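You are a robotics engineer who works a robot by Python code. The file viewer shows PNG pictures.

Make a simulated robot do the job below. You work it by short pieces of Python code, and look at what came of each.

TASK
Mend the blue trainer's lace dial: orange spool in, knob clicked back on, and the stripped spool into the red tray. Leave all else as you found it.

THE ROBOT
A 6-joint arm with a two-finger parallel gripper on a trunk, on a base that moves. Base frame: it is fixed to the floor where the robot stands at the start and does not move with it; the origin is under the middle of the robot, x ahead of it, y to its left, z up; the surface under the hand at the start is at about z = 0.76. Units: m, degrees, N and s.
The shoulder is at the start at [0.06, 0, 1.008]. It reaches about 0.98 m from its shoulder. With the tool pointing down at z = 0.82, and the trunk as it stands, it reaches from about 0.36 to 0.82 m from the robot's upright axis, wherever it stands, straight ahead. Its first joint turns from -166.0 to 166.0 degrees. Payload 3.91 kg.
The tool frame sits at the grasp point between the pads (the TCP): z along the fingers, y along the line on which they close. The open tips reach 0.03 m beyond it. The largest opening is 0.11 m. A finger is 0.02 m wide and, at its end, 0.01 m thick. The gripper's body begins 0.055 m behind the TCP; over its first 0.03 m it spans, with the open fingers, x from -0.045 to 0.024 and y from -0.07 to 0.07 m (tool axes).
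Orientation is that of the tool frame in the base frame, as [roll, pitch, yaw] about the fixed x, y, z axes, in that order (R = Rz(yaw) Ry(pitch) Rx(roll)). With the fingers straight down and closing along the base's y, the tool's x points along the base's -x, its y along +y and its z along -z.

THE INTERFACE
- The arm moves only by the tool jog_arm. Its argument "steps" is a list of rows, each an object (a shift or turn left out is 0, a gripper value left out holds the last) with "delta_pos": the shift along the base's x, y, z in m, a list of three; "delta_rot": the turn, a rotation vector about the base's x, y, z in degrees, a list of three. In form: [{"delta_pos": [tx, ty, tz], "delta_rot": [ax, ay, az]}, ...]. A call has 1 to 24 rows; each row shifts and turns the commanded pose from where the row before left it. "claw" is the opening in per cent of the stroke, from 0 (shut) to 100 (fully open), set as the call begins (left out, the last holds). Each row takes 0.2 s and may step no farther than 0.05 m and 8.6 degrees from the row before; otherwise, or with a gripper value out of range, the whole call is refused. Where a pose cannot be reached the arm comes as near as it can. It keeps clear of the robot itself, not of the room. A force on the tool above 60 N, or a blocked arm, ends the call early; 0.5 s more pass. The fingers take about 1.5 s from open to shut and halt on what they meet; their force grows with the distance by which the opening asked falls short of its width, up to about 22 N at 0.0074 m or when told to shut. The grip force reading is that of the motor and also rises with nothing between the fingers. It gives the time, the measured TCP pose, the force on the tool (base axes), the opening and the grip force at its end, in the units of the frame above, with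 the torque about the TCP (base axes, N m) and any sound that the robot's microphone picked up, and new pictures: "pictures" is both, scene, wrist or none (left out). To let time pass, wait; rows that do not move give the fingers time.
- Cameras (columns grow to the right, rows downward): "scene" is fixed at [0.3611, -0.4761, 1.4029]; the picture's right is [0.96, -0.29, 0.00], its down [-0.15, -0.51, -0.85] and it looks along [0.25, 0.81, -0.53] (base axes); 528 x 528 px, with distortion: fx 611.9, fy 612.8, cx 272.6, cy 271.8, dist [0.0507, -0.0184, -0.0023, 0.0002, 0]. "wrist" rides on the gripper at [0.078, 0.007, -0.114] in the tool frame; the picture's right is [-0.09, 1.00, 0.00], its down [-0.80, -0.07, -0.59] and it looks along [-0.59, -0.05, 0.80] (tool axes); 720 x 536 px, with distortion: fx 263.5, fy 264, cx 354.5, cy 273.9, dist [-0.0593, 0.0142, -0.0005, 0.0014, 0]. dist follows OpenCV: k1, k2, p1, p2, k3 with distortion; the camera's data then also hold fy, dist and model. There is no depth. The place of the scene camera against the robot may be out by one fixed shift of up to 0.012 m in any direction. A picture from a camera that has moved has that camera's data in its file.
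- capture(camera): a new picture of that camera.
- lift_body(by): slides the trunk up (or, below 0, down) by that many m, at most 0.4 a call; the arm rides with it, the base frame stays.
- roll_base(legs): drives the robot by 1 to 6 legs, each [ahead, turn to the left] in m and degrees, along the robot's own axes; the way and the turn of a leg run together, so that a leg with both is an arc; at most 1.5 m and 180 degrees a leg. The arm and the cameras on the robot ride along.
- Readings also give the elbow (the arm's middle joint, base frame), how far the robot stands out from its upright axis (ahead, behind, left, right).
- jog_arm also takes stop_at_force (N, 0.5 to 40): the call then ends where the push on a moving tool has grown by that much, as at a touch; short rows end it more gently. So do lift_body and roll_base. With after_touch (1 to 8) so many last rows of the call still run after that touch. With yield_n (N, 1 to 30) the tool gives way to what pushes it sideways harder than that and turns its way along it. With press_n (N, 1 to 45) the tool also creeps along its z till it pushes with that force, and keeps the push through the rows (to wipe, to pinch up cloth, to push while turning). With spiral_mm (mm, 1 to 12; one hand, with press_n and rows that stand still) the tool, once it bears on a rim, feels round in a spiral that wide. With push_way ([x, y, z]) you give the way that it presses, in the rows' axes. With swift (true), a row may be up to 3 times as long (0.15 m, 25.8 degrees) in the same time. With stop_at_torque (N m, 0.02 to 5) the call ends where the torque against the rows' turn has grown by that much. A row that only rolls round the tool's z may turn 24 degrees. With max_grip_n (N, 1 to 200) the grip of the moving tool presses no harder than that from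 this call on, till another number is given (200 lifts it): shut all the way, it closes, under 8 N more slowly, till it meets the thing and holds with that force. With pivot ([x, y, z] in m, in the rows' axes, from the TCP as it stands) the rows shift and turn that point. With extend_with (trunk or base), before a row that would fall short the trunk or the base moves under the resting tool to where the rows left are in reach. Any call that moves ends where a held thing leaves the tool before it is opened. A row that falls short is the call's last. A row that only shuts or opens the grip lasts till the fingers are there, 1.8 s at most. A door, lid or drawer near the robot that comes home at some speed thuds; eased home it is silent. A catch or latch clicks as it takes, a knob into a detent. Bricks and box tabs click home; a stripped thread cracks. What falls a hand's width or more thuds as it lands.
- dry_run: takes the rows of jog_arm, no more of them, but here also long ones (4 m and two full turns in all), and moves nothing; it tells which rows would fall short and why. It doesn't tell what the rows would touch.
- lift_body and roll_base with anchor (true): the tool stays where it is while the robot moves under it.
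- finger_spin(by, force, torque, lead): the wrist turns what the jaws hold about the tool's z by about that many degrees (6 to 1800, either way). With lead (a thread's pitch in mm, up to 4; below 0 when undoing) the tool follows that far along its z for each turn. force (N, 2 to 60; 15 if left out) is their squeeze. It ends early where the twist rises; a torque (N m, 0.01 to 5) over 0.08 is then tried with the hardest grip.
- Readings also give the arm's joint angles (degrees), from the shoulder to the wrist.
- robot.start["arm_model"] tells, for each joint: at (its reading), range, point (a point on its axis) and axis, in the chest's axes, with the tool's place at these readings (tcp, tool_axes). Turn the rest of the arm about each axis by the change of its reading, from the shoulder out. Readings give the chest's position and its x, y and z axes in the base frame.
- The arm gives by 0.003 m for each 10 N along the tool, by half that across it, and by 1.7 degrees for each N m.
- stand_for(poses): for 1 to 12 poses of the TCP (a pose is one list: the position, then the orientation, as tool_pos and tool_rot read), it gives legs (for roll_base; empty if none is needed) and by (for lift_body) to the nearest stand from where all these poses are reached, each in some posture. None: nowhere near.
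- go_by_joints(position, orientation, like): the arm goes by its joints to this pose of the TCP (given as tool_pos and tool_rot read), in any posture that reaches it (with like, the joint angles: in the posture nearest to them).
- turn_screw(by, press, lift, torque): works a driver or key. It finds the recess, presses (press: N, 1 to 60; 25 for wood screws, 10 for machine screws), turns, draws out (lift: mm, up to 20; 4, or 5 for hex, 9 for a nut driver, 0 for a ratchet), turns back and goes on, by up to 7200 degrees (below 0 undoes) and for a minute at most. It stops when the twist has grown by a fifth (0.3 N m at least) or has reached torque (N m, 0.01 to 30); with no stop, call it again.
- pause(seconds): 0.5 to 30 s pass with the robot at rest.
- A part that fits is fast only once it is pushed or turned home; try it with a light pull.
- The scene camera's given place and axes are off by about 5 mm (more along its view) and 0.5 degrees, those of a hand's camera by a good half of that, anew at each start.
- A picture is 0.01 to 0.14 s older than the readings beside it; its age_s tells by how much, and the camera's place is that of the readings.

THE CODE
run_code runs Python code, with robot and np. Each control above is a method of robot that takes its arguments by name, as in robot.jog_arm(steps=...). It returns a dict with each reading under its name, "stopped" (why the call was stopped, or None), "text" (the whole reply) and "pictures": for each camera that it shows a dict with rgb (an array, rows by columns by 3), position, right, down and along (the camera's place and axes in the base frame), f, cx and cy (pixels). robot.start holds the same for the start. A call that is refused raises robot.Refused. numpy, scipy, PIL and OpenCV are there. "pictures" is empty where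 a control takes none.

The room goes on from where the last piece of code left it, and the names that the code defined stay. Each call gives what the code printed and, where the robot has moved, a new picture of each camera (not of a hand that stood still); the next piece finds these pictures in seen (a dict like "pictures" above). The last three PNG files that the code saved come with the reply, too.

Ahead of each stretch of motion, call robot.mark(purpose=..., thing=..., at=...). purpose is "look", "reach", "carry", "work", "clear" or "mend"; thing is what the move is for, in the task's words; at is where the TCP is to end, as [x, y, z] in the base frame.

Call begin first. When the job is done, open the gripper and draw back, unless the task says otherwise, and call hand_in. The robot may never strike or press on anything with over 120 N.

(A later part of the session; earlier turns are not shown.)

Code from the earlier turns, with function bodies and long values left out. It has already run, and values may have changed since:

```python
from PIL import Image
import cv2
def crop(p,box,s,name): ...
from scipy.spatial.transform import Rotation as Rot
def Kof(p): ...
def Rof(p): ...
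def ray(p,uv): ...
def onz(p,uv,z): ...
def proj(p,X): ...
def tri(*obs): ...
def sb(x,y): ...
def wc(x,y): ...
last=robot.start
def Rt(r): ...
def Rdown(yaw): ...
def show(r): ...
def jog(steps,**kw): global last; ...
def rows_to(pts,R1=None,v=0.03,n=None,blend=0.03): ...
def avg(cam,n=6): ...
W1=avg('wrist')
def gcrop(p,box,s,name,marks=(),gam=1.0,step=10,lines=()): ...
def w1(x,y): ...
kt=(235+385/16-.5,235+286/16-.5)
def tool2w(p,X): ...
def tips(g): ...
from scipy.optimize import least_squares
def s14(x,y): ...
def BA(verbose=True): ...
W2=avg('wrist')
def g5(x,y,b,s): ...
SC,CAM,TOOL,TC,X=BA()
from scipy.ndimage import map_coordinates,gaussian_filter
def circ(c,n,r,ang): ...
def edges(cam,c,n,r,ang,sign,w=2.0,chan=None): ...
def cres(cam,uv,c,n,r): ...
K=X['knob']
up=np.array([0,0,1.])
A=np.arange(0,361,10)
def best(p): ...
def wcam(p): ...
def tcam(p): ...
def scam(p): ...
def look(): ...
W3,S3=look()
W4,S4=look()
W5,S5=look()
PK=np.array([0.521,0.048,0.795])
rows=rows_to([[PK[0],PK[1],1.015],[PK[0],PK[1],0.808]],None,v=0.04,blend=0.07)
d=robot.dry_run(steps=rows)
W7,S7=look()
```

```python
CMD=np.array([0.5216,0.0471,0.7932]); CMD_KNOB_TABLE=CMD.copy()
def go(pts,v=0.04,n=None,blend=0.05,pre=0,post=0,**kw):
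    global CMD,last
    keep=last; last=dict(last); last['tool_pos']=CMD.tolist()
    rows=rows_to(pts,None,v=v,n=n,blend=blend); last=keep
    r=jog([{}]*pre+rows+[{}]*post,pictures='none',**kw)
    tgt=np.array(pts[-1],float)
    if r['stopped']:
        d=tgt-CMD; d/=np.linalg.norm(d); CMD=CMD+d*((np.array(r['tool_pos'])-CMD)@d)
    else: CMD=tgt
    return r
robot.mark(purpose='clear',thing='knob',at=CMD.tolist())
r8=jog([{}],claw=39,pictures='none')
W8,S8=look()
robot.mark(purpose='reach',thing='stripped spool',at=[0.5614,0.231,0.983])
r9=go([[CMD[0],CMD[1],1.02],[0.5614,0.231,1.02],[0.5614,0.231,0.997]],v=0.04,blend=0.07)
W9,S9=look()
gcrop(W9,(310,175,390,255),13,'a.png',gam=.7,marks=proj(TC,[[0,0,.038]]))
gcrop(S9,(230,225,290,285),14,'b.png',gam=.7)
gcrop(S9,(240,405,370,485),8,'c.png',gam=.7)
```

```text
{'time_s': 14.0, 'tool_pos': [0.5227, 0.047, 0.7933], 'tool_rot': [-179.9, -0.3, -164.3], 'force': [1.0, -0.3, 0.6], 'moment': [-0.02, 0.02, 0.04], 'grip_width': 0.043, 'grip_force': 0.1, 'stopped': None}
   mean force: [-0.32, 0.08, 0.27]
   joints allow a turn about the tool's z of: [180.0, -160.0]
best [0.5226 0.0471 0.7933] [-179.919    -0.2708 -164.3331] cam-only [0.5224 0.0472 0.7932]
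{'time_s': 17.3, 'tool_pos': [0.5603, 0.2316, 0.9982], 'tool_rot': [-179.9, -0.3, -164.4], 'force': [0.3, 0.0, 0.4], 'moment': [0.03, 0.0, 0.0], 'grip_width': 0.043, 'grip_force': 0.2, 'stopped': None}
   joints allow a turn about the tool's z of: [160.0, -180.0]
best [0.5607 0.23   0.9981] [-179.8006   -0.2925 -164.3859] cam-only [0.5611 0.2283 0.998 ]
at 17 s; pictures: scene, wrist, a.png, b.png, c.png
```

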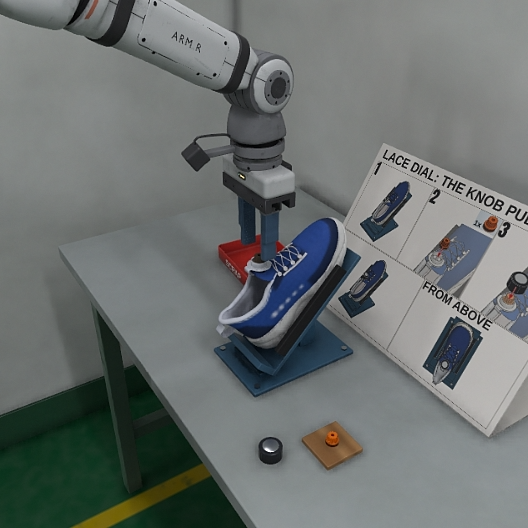

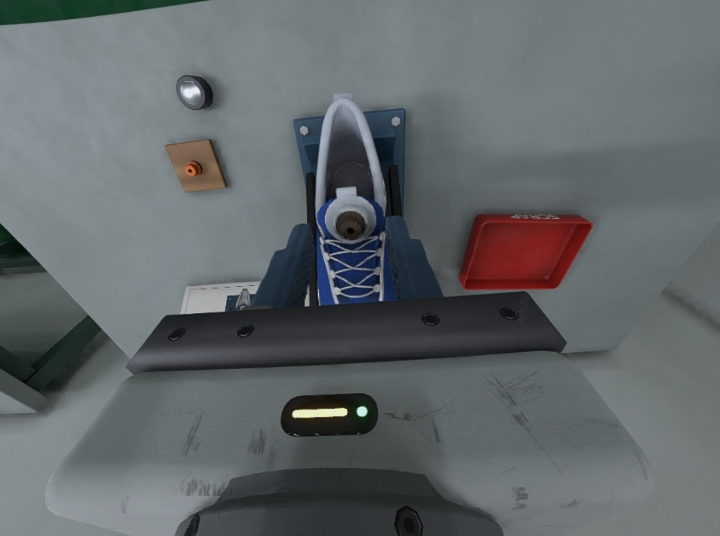

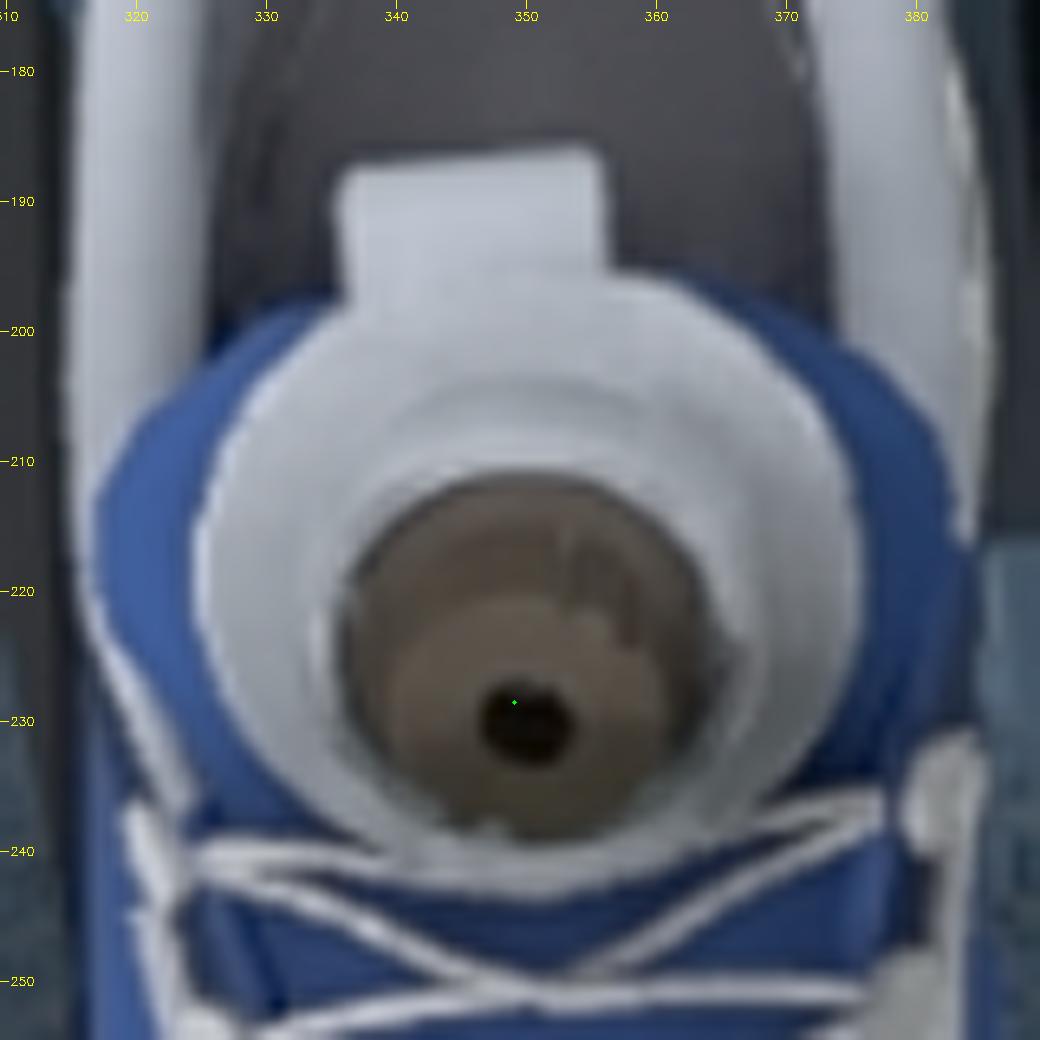

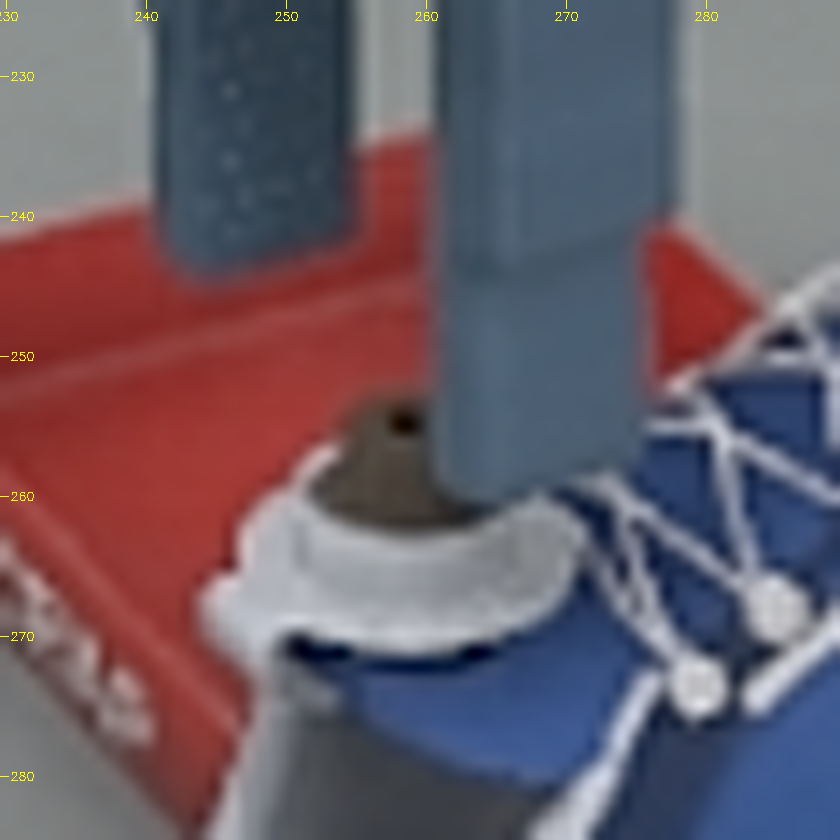

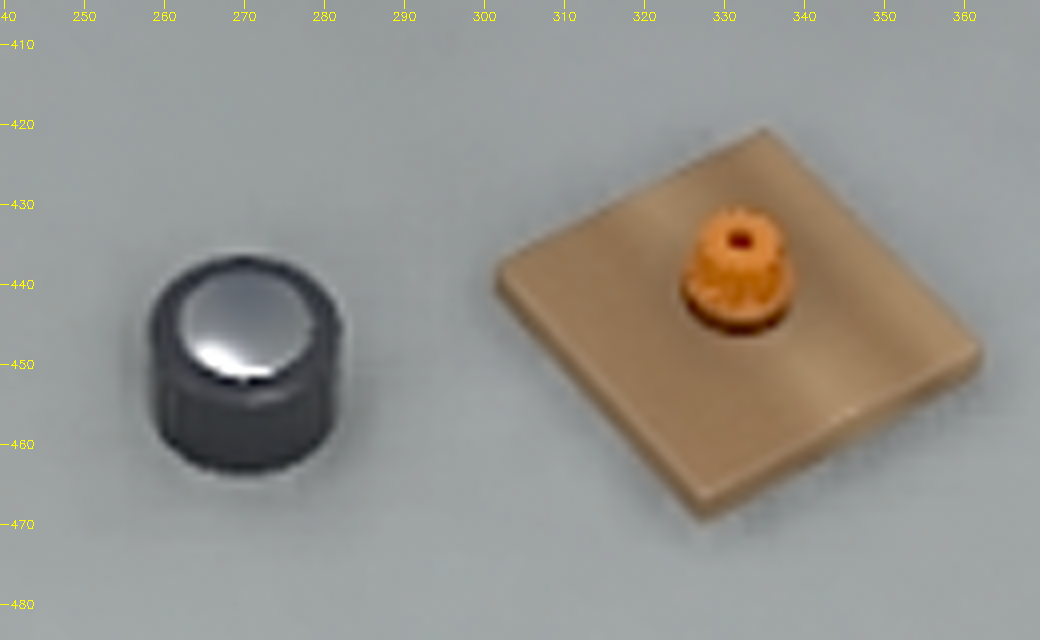

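```python
def zaxis(cam,uv,xy):
    zs=np.arange(.74,1.0,.0001); e=np.linalg.norm(proj(cam,np.c_[np.tile(xy,(len(zs),1)),zs])-uv,axis=1); return zs[e.argmin()],e.min()
print('old spool top',zaxis(SC,(258.5,254.8),K[:2]))
def gray(p): 
    g=p['rgb'].astype(np.float32); return (0.5*g[...,0]+0.5*g[...,1])
# static features picked in view 2 (pixel, rough z)
g2=gray(W2)
mask=np.zeros(g2.shape,np.uint8)
for (x0,y0,x1,y1) in [(158,130,232,194),(286,100,312,135),(385,100,408,126),(328,86,354,104),(328,178,358,190),(324,256,384,296),(452,204,592,288),(180,276,200,290)]: mask[y0:y1,x0:x1]=255
mask[152:180,178:206]=0
F2=cv2.goodFeaturesToTrack(g2,60,0.002,6,mask=mask,blockSize=5)[:,0]
def zr(u,v):
    if 320<u<388 and v>250: return .945
    if 326<u<360 and 175<v<192: return .94
    if 326<u<356 and v<106: return .86
    return .77
F3=np.array([onz(CAM['2'],uv,zr(*uv)) for uv in F2])
def track(cam,X3,ref=None,h=6,search=5):
    ref=ref or CAM['2']; g=gray(cam); gr=gray(ref); out=[]
    yy,xx=np.mgrid[-h:h+1,-h:h+1]; D=np.c_[xx.ravel(),yy.ravel()]; w=np.exp(-(D**2).sum(1)/(2*(h*.6)**2))
    for uv,Xp in zip(F2,X3):
        T=map_coordinates(gr,[uv[1]+D[:,1],uv[0]+D[:,0]],order=1)
        q=proj(cam,[onz(ref,uv+d,Xp[2]) for d in np.array([[0,0],[1,0],[0,1.]])]); Aa=np.array([q[1]-q[0],q[2]-q[0]]); Q=q[0]+D@Aa
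        def nz(a): a=a-(a*w).sum()/w.sum(); a=a*np.sqrt(w); return a/(np.linalg.norm(a)+1e-9)
        Tn=nz(T); f=lambda s:nz(map_coordinates(g,[Q[:,1]+s[1],Q[:,0]+s[0]],order=1))-Tn
        c=[(np.sum(f((a,b))**2),a,b) for a in range(-search,search+1) for b in range(-search,search+1)]; _,a,b=min(c)
        s=least_squares(f,[a+.01,b+.01],diff_step=None,jac=lambda s:np.c_[(f(s+[.3,0])-f(s-[.3,0]))/.6,(f(s+[0,.3])-f(s-[0,.3]))/.6])
        out.append(np.r_[q[0]+s.x,1-s.cost])
    return np.array(out)
views={'1':W1,'3':W3,'4':W4,'5':W5,'9':W9}
TR={k:track(wcam(p),F3) for k,p in views.items()}
print(len(F2),{k:int((t[:,2]>.93).sum()) for k,t in TR.items()})
gcrop(W9,(150,80,600,310),3,'a.png',marks=TR['9'][TR['9'][:,2]>.93,:2],step=50)
```

```text
old spool top (np.float64(0.9590999999999759), np.float64(0.042738956788901064))
60 {'1': 44, '3': 42, '4': 39, '5': 41, '9': 51}
at 17 s; pictures: a.png
```

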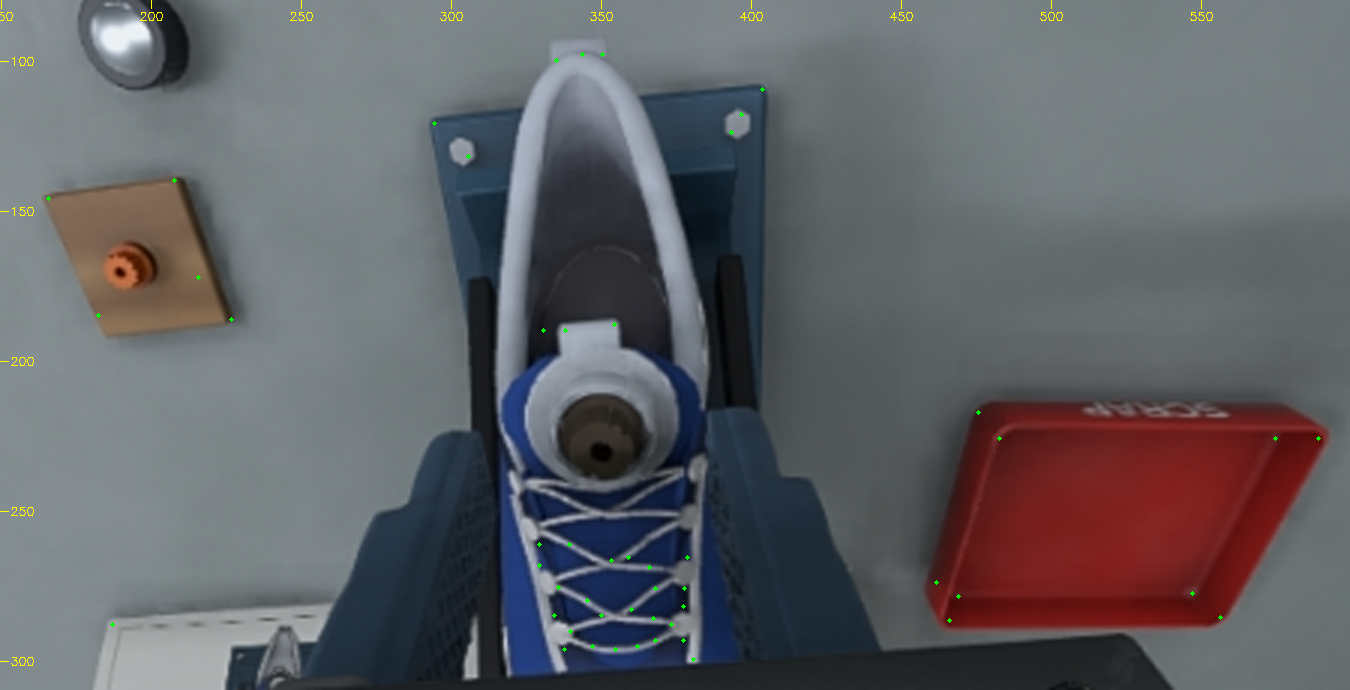

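```python
def posecam(p,R,t):
    c=dict(p); c['position']=t+R.apply(TC['position']); c['right'],c['down'],c['along']=R.apply(Rof(TC)); return c
O2=CAM['2']['position']; D2=np.array([ray(CAM['2'],uv)[1] for uv in F2])
def pts3(z): return O2+D2*((z-O2[2])/D2[:,2])[:,None]
def BA2():
    ks=list(views); B={k:best(views[k]) for k in ks}
    def res(x):
        Xp=pts3(x[6*len(ks):]); r=[(x[6*len(ks):]-F3[:,2])/.02]
        for i,k in enumerate(ks):
            e=x[6*i:6*i+6]; R=Rot.from_rotvec(e[3:])*B[k][0]; t=B[k][1]+e[:3]; ok=TR[k][:,2]>.95
            r+=[((proj(posecam(views[k],R,t),Xp[ok])-TR[k][ok,:2])/.2).ravel(),e[:3]/.001,e[3:]/.005]
        return np.concatenate(r)
    s=least_squares(res,np.r_[np.zeros(6*len(ks)),F3[:,2]],x_scale=.001,loss='soft_l1')
    s=least_squares(res,s.x,x_scale=.001,loss='cauchy',f_scale=1.5)
    print('median res px',np.median(np.abs(s.fun))*.2)
    out={}
    for i,k in enumerate(ks):
        e=s.x[6*i:6*i+6]; R=Rot.from_rotvec(e[3:])*B[k][0]; t=B[k][1]+e[:3]; out[k]=(R,t); print(k,t,R.as_euler('xyz',degrees=True),'tip',t+R.apply([0,0,.03]),'read',views[k]['tp'])
    return out,pts3(s.x[6*len(ks):])
PO,F3n=BA2()
F3=F3n; TR={k:track(posecam(p,*PO[k]),F3,search=2) for k,p in views.items()}; PO,F3=BA2()
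c9=posecam(W9,*PO['9']); c3=posecam(W3,*PO['3'])
print('knob',tri((CAM['2'],g5(568,575,(285,165),9)),(c3,(349.3,245.2)),(posecam(W1,*PO['1']),(344.8,237.5)),(SC,kt)))
print('spool',tri((c9,(350.05,230.2)),(SC,(258.5,254.8))))
C=lambda z:np.array([K[0],K[1],z])
for nm,cam,box,s in(('a.png',c9,(315,185,385,250),14),('b.png',scam(S5),(238,240,282,280),22)):
    gcrop(cam,box,s,nm,gam=.7,lines=[proj(cam,circ(C(.9592),up,.0065,A)),proj(cam,circ(C(.952),up,.0095,A)),proj(cam,circ(C(.945),up,.0172,A))])
```

```text
median res px 0.052550753387720306
1 [0.5206 0.2286 1.0644] [-179.9849   -0.3039 -164.3234] tip [0.5204 0.2286 1.0344] read [0.521  0.2286 1.0641]
3 [0.5616 0.2308 0.9795] [-179.9483   -0.2892 -164.3525] tip [0.5614 0.2308 0.9495] read [0.5628 0.2317 0.979 ]
4 [0.5618 0.2312 0.9793] [-179.9533   -0.2781 -164.3549] tip [0.5616 0.2312 0.9493] read [0.563  0.2321 0.9788]
5 [0.5605 0.2308 1.0157] [-179.9486   -0.3164 -164.3804] tip [0.5604 0.2307 0.9857] read [0.561  0.2316 1.0152]
9 [0.5604 0.2304 0.9979] [-179.8995   -0.3293 -164.3704] tip [0.5603 0.2303 0.9679] read [0.5603 0.2316 0.9982]
median res px 0.04255351364764692
1 [0.5206 0.2287 1.0643] [-179.9764   -0.3066 -164.3305] tip [0.5205 0.2286 1.0343] read [0.521  0.2286 1.0641]
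3 [0.5616 0.2309 0.9795] [-179.9477   -0.2841 -164.3556] tip [0.5614 0.2308 0.9495] read [0.5628 0.2317 0.979 ]
4 [0.5618 0.2312 0.9793] [-179.9585   -0.2817 -164.354 ] tip [0.5616 0.2312 0.9493] read [0.563  0.2321 0.9788]
5 [0.5605 0.2308 1.0156] [-179.9466   -0.3189 -164.3787] tip [0.5604 0.2307 0.9856] read [0.561  0.2316 1.0152]
9 [0.5604 0.2304 0.9979] [-179.9016   -0.329  -164.3712] tip [0.5603 0.2303 0.9679] read [0.5603 0.2316 0.9982]
knob (array([0.5612, 0.2311, 0.963 ]), [0.0002, 0.0002, 0.0001, 0.0002])
spool (array([0.5614, 0.2312, 0.9592]), [0.0002, 0.0002])
at 17 s; pictures: a.png, b.png
```

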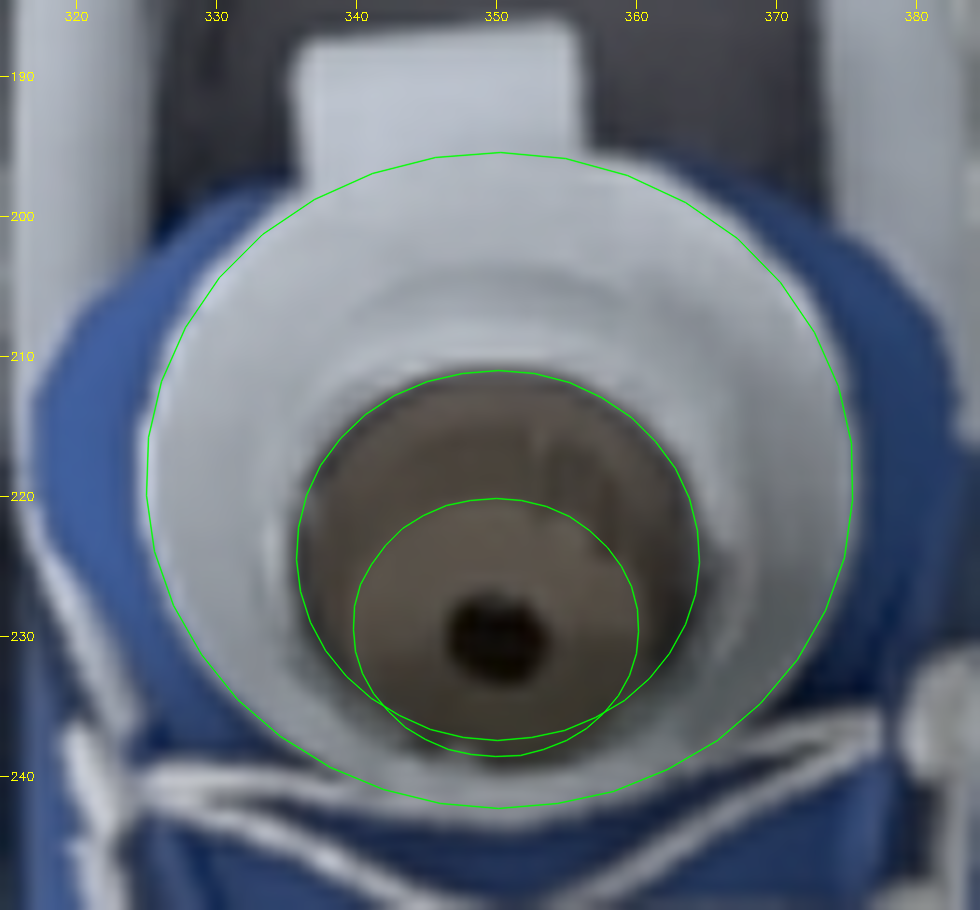

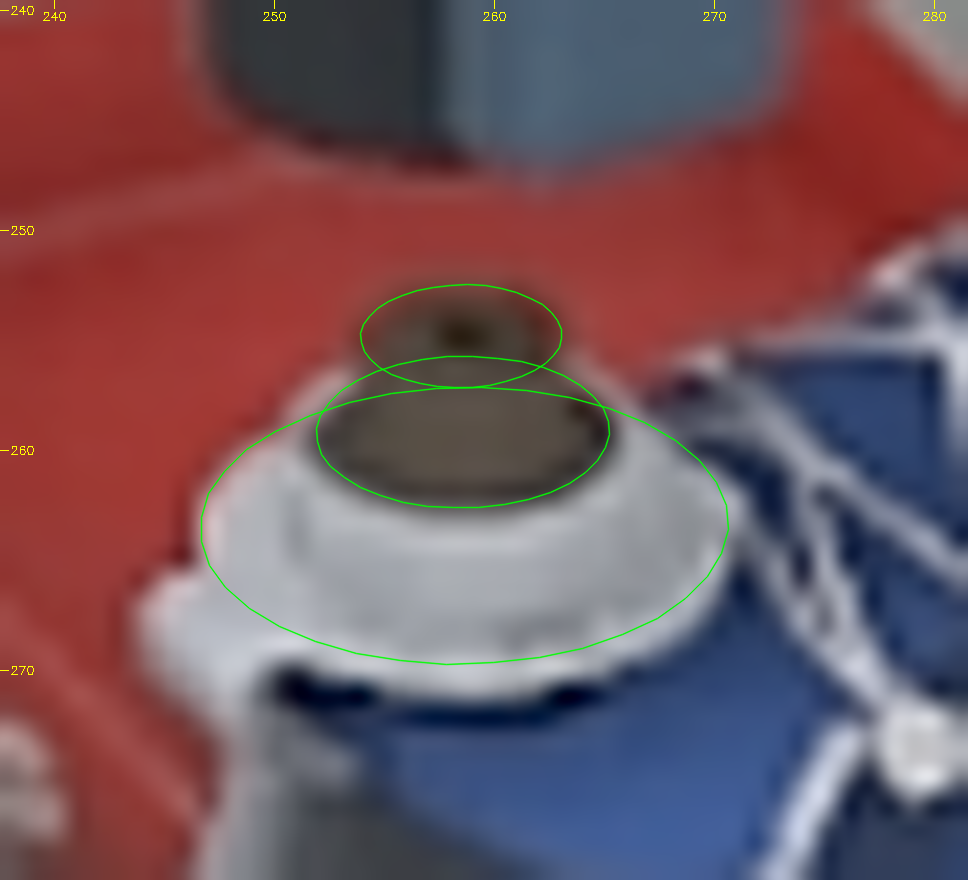

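```python
def vpose(p):
    R0,t0=best(p); R,t=R0,t0
    for search in (5,2):
        T=track(posecam(p,R,t),F3,search=search); ok=T[:,2]>.95
        f=lambda e:np.r_[((proj(posecam(p,Rot.from_rotvec(e[3:])*R0,t0+e[:3]),F3[ok])-T[ok,:2])/.2).ravel(),e[:3]/.001,e[3:]/.005]
        s=least_squares(f,np.zeros(6),x_scale=.001,loss='soft_l1'); s=least_squares(f,s.x,x_scale=.001,loss='cauchy',f_scale=1.5)
        R=Rot.from_rotvec(s.x[3:])*R0; t=t0+s.x[:3]
    print('vpose',t,R.as_euler('xyz',degrees=True),'n',ok.sum(),'res',np.median(np.abs(s.fun))*.2,'CMD',CMD); return R,t
AX=np.array([0.5613,0.2312]); C=lambda z:np.array([AX[0],AX[1],z])
robot.mark(purpose='reach',thing='stripped spool',at=[0.5614,0.2312,0.983])
r10=go([CMD+[.0007,.0007,-.0142]],n=4,claw=22,stop_at_force=4)
W10,S10=look(); P10=vpose(W10)
gcrop(W10,(310,190,390,270),12,'a.png',gam=.7,marks=proj(TC,[[0,0,P10[1][2]-.9592]]))
gcrop(S10,(230,225,290,285),14,'b.png',gam=.7)
```

```text
{'time_s': 18.6, 'tool_pos': [0.5626, 0.2322, 0.9842], 'tool_rot': [-179.9, -0.3, -164.4], 'force': [0.5, 0.6, 0.1], 'moment': [-0.01, 0.0, 0.0], 'grip_width': 0.024, 'grip_force': 0.0, 'stopped': None}
   joints allow a turn about the tool's z of: [160.0, -180.0]
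best [0.5622 0.232  0.9842] [-179.8978   -0.2243 -164.3911] cam-only [0.5617 0.2318 0.9841]
vpose [0.5612 0.2317 0.9843] [-179.892    -0.2666 -164.3591] n 39 res 0.06462218457443925 CMD [0.5621 0.2317 0.9828]
at 19 s; pictures: scene, wrist, a.png, b.png
```

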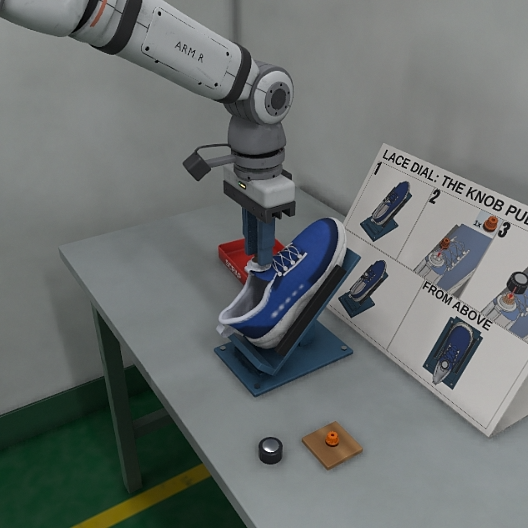

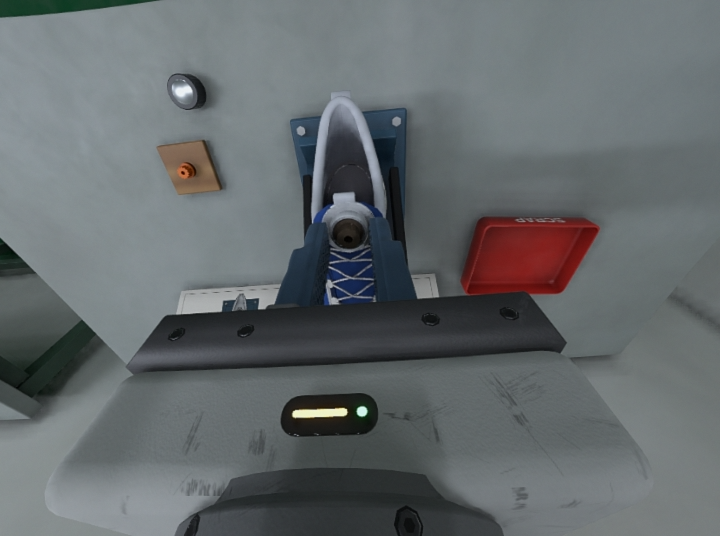

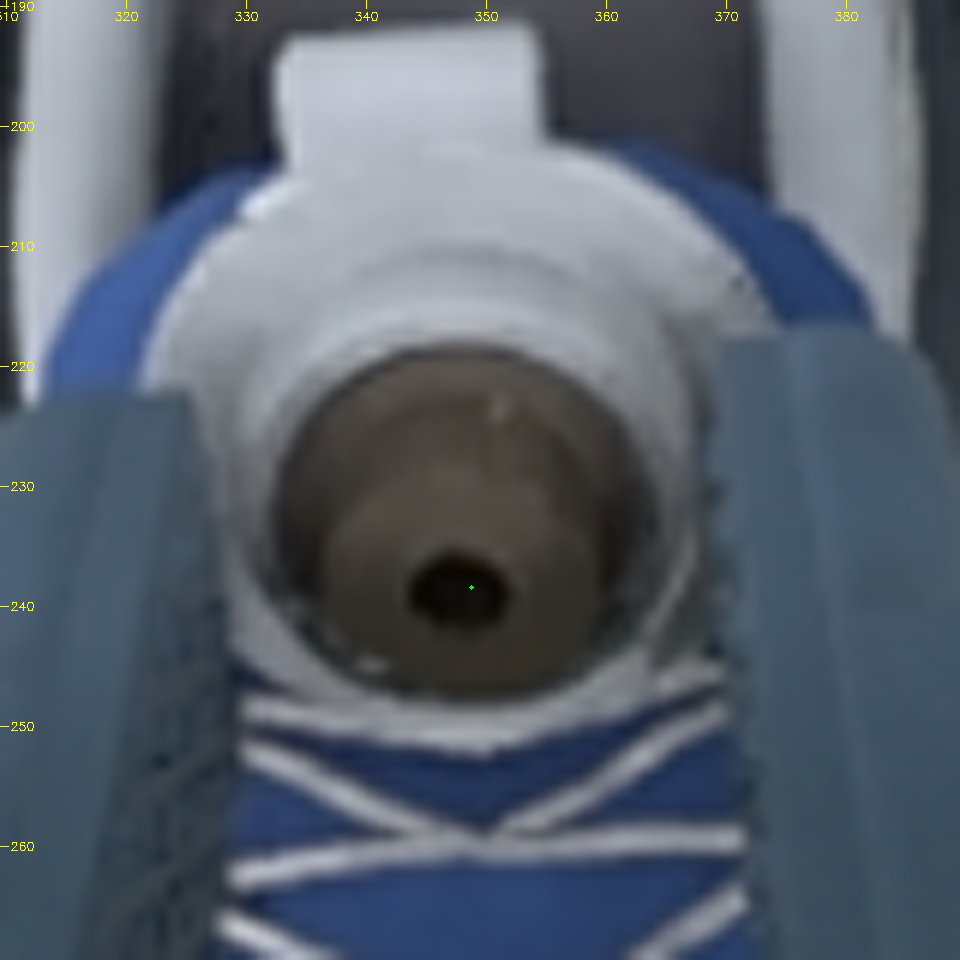

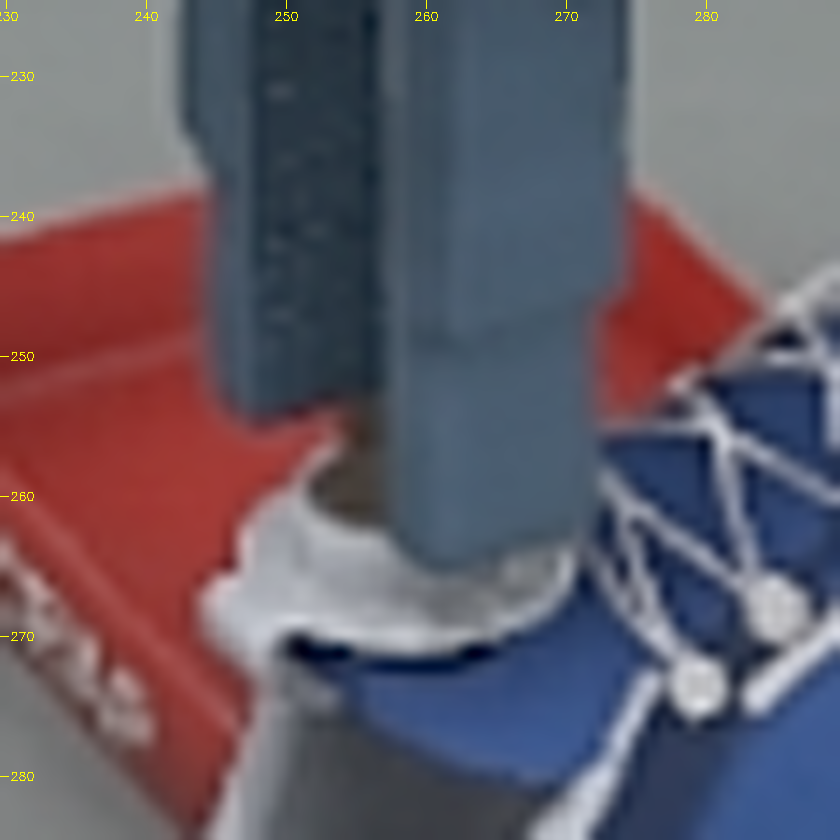

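```python
robot.mark(purpose='work',thing='stripped spool',at=[0.5614,0.2312,1.012])
r11=jog([{'delta_pos':[0,-.0003,-.001]},{}],claw=0,pictures='none'); CMD=CMD+[0,-.0003,-.001]
W11,S11=look(); P11=vpose(W11)
gcrop(W11,(310,190,390,270),12,'a.png',gam=.7,marks=proj(TC,[[0,0,P11[1][2]-.9592]]))
if .009<r11['grip_width']<.016 and r11['grip_force']>15:
    r12=go([CMD+[0,0,.028]],n=7,stop_at_force=15)
    W12,S12=look(); P12=vpose(W12)
    gcrop(W12,(310,180,390,270),12,'b.png',gam=.7)
    gcrop(S12,(230,220,290,285),14,'c.png',gam=.7)
```

```text
{'time_s': 19.2, 'tool_pos': [0.562, 0.2301, 0.984], 'tool_rot': [-179.9, -0.3, -164.4], 'force': [0.8, -0.3, 0.1], 'moment': [-0.04, -0.02, -0.01], 'grip_width': 0.0125, 'grip_force': 21.8, 'stopped': None}
   joints allow a turn about the tool's z of: [160.0, -180.0]
best [0.5625 0.231  0.9829] [-179.8193   -0.2004 -164.3816] cam-only [0.5629 0.2318 0.9818]
vpose [0.5618 0.2317 0.9826] [-179.9079   -0.2767 -164.3612] n 32 res 0.05742634331517138 CMD [0.5621 0.2314 0.9818]
{'time_s': 21.2, 'tool_pos': [0.5616, 0.2322, 1.0098], 'tool_rot': [-179.9, -0.3, -164.4], 'force': [-0.7, 0.2, 0.5], 'moment': [0.03, 0.03, 0.03], 'grip_width': 0.0124, 'grip_force': 21.9, 'stopped': None}
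   joints allow a turn about the tool's z of: [160.0, -180.0]
best [0.5625 0.2313 1.0107] [-179.8233   -0.3117 -164.3949] cam-only [0.5635 0.2303 1.0116]
vpose [0.5627 0.2317 1.0106] [-179.9204   -0.302  -164.3811] n 28 res 0.0698477512745228 CMD [0.5621 0.2314 1.0098]
at 21 s; pictures: scene, wrist, a.png, b.png, c.png
```

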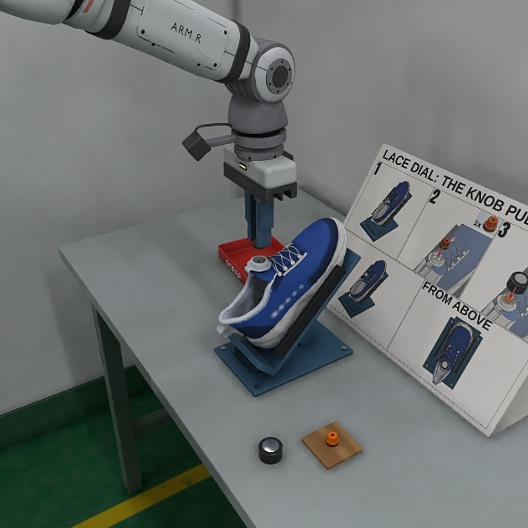

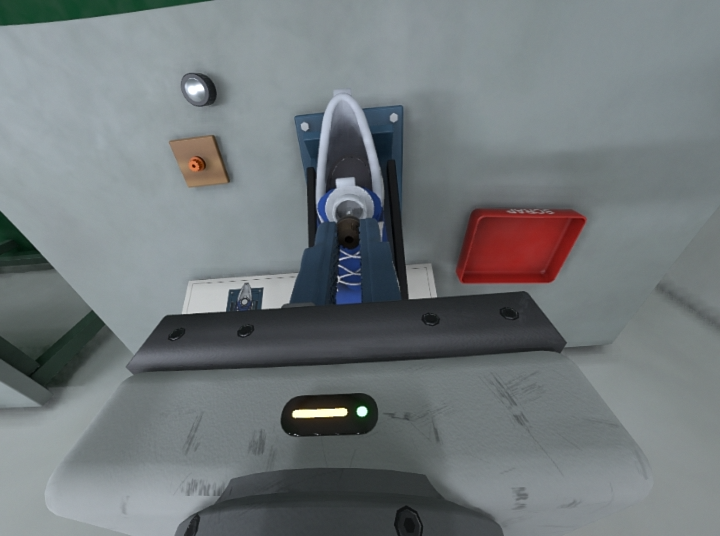

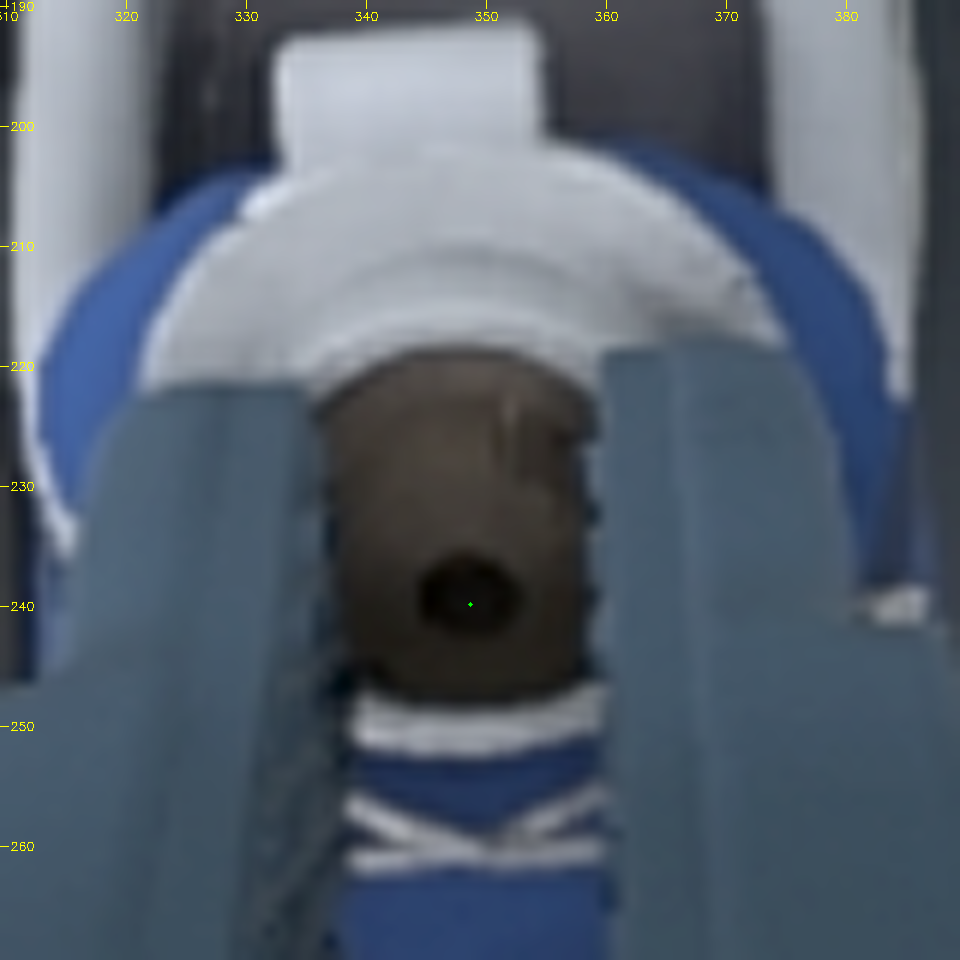

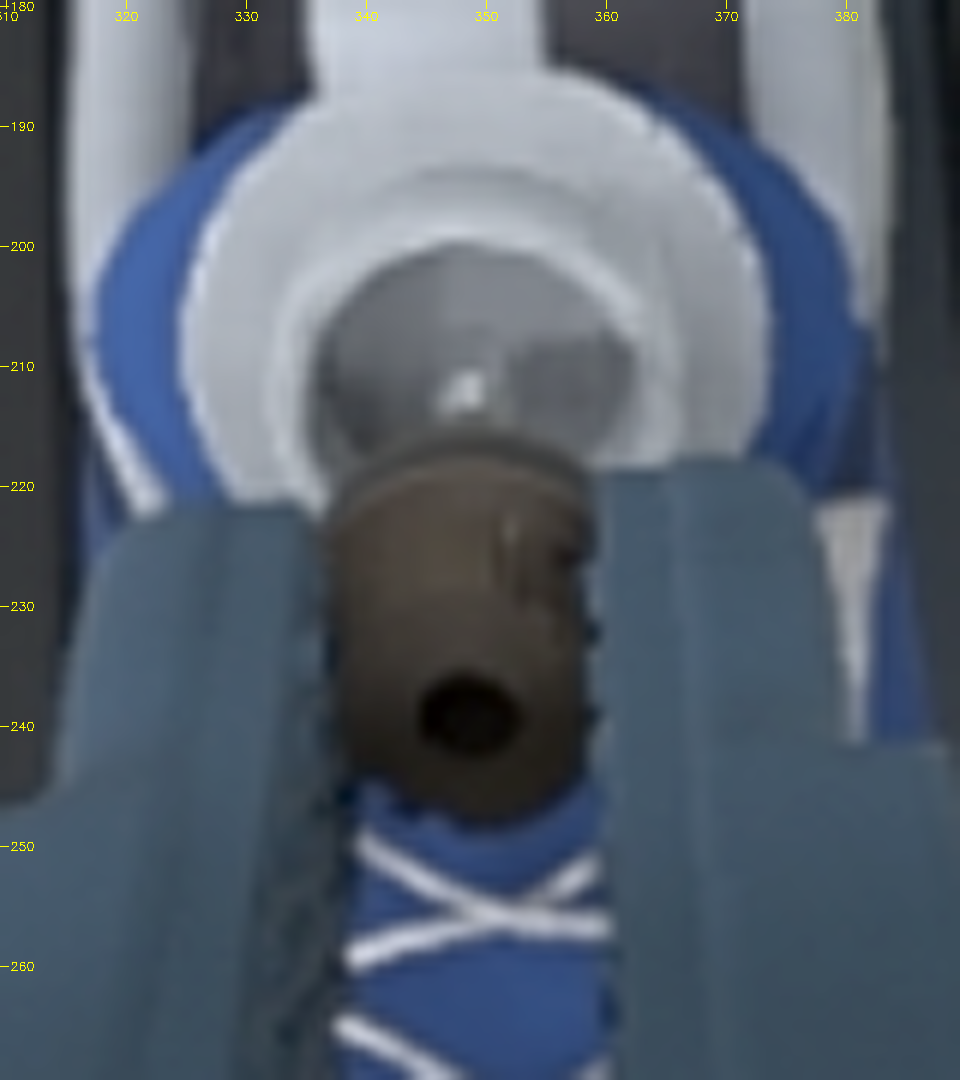

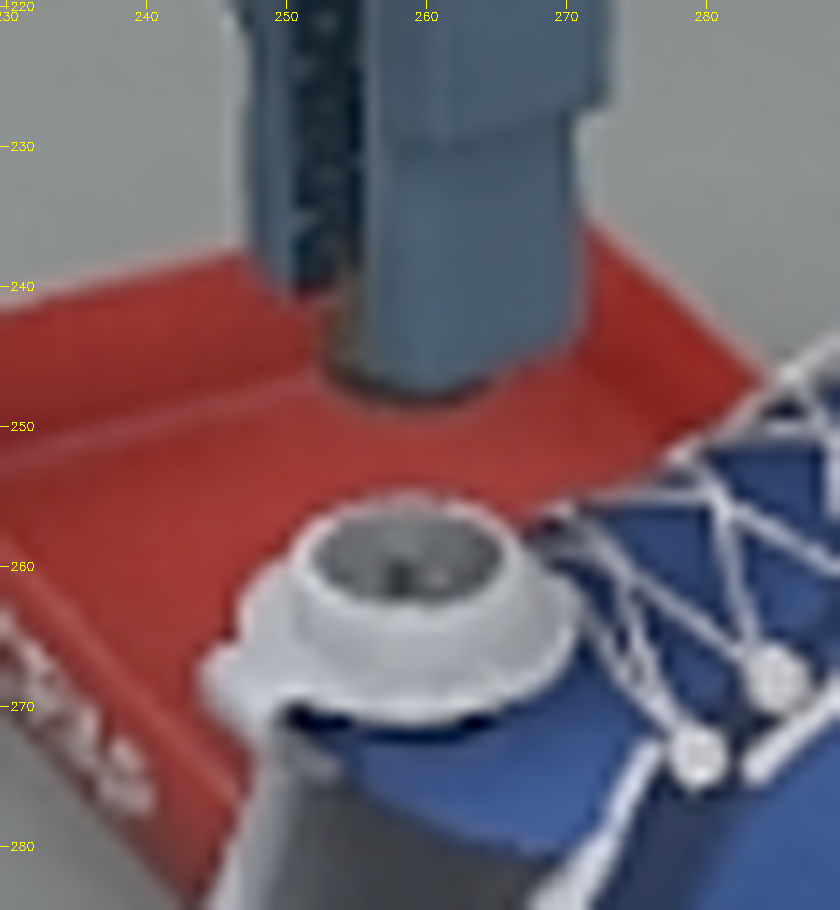

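```python
def w9(x,y): return g5(x,y,(150,80),3)
print('rim corner',tri((c9,w9(1327,432)),(SC,(218.3,245.3))), tri((c9,w9(1228,626)),(SC,(267.3,233))))
rim=[onz(c9,w9(*q),.785) for q in [(978,433),(1327,432),(1228,626),(943,628)]]
print(np.array(rim),np.mean(rim,0))
print('card corners',onz(c9,(185,286),.762),onz(posecam(W10,*P10),(435,273),.762))
TRAY=np.mean(rim,0)
print(robot.dry_run(steps=rows_to([[TRAY[0],TRAY[1],1.015],[TRAY[0],TRAY[1],0.812]],None,v=0.04,blend=0.08))['text'])
gcrop(scam(S12),(235,225,285,285),16,'a.png',gam=.7,lines=[proj(SC,circ(P12[1]+[-.0005,0,-.0234-h],up,.009,A)) for h in (.014,)]+[proj(SC,circ(C(.9515),up,.0098,A))])
```

```text
rim corner (array([0.5744, 0.5758, 0.7838]), [0.0005, 0.0005]) (array([0.6895, 0.6082, 0.7781]), [0.0023, 0.0023])
[[0.6075 0.4112 0.785 ]
 [0.5746 0.5745 0.785 ]
 [0.6879 0.6021 0.785 ]
 [0.7178 0.4441 0.785 ]] [0.647 0.508 0.785]
card corners [ 0.8165 -0.0181  0.762 ] [0.7032 0.3919 0.762 ]
would fall short: row 9 (row 9: the arm is stretched; short by 0.025 m and 0.0 degrees; no clear posture reaches the last pose from here; it does with the base 0.1 m ahead and 0.0 to the left; it does with the tool turned by [26.0, -15.0, 0.0] degrees about the base axes; with extend_with the robot looks for a place from which the rows are in reach)
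at 21 s; pictures: scene, wrist, a.png
```

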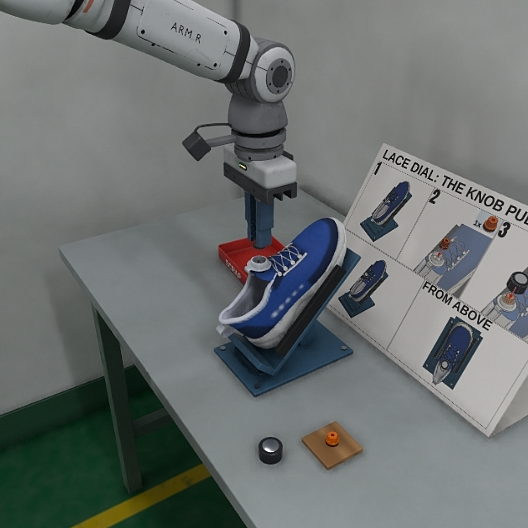

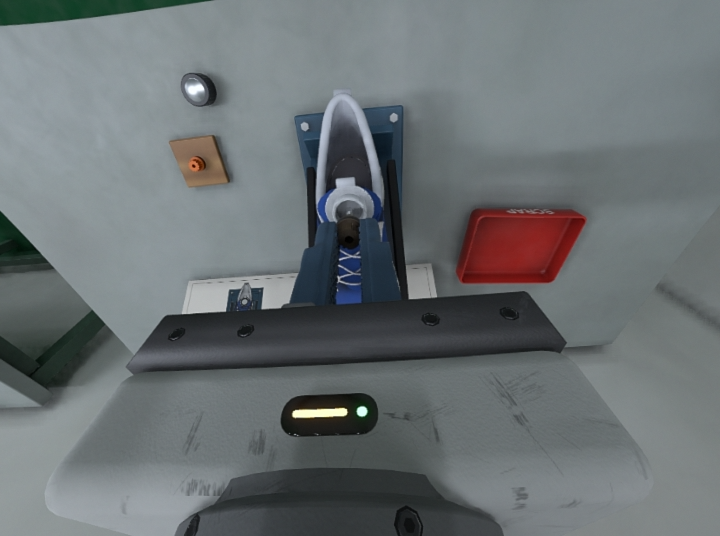

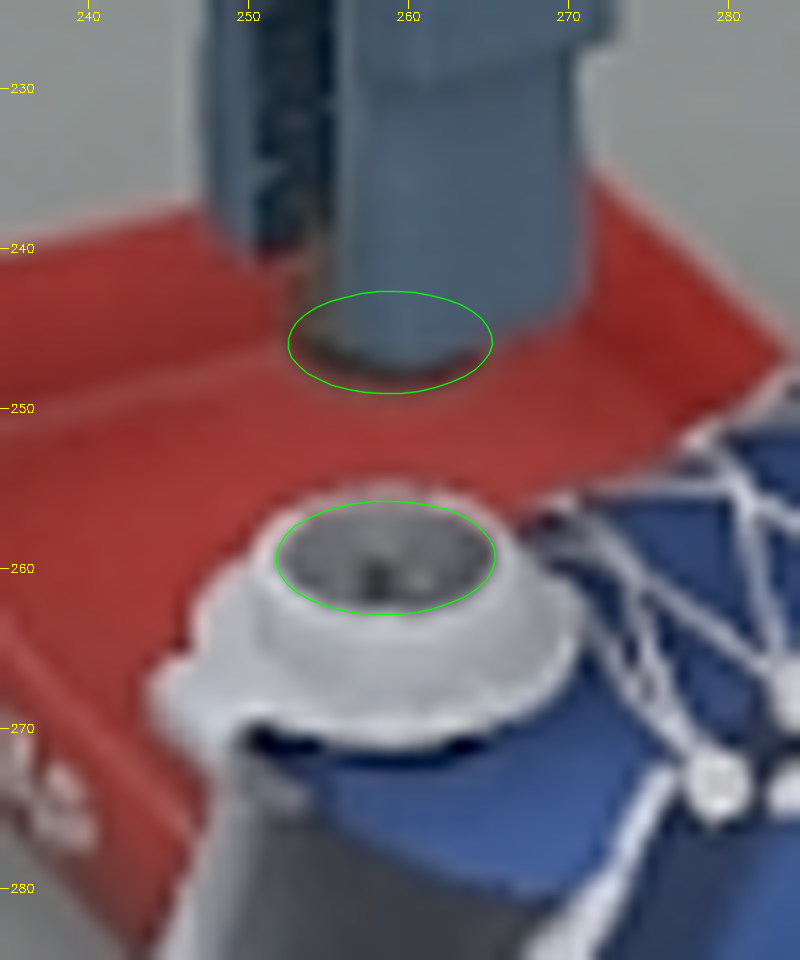

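```python
PT=np.array([0.632,0.474,0.800])
pts=[[0.585,0.385,1.012],[PT[0],PT[1],0.89],[PT[0],PT[1],0.809]]
d=robot.dry_run(steps=rows_to(pts,None,v=0.04,blend=0.06)); print(d['text'])
if 'every row' in d['text']:
    robot.mark(purpose='carry',thing='stripped spool',at=PT.tolist())
    r13=go(pts,blend=0.06)
    if not r13['stopped']:
        r14=go([CMD+[0,0,-.016]],n=12,stop_at_force=2.5)
    W14,S14=look()
    gcrop(W14,(270,160,430,300),6,'a.png',gam=.7)
    Image.fromarray(W14['rgb'][::-1,::-1]).crop((480,0,720,300)).resize((960,1200),Image.BICUBIC).save('b.png')
```

```text
every row is in reach
{'time_s': 24.3, 'tool_pos': [0.6334, 0.4742, 0.8093], 'tool_rot': [-179.9, -0.2, -164.4], 'force': [-0.3, -0.5, -0.5], 'moment': [0.01, -0.02, -0.01], 'grip_width': 0.0124, 'grip_force': 21.7, 'stopped': None}
   joints allow a turn about the tool's z of: [140.0, -190.0]
{'time_s': 26.6, 'tool_pos': [0.6313, 0.4736, 0.8018], 'tool_rot': [-179.9, -0.3, -164.4], 'force': [0.3, 0.6, 1.7], 'moment': [0.0, 0.01, -0.01], 'grip_width': 0.0124, 'grip_force': 22.2, 'stopped': "stopped in row 9: the force on the tool changed by as much as was asked; the commanded pose now lies on the row's line, as far along as the tool got"}
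   joints allow a turn about the tool's z of: [140.0, -190.0]
   stopped in row 9: the force on the tool changed by as much as was asked; the commanded pose now lies on the row's line, as far along as the tool got
best [0.631  0.4737 0.8021] [-179.9066   -0.2363 -164.4135] cam-only [0.6307 0.4738 0.8024]
at 27 s; pictures: scene, wrist, a.png, b.png
```

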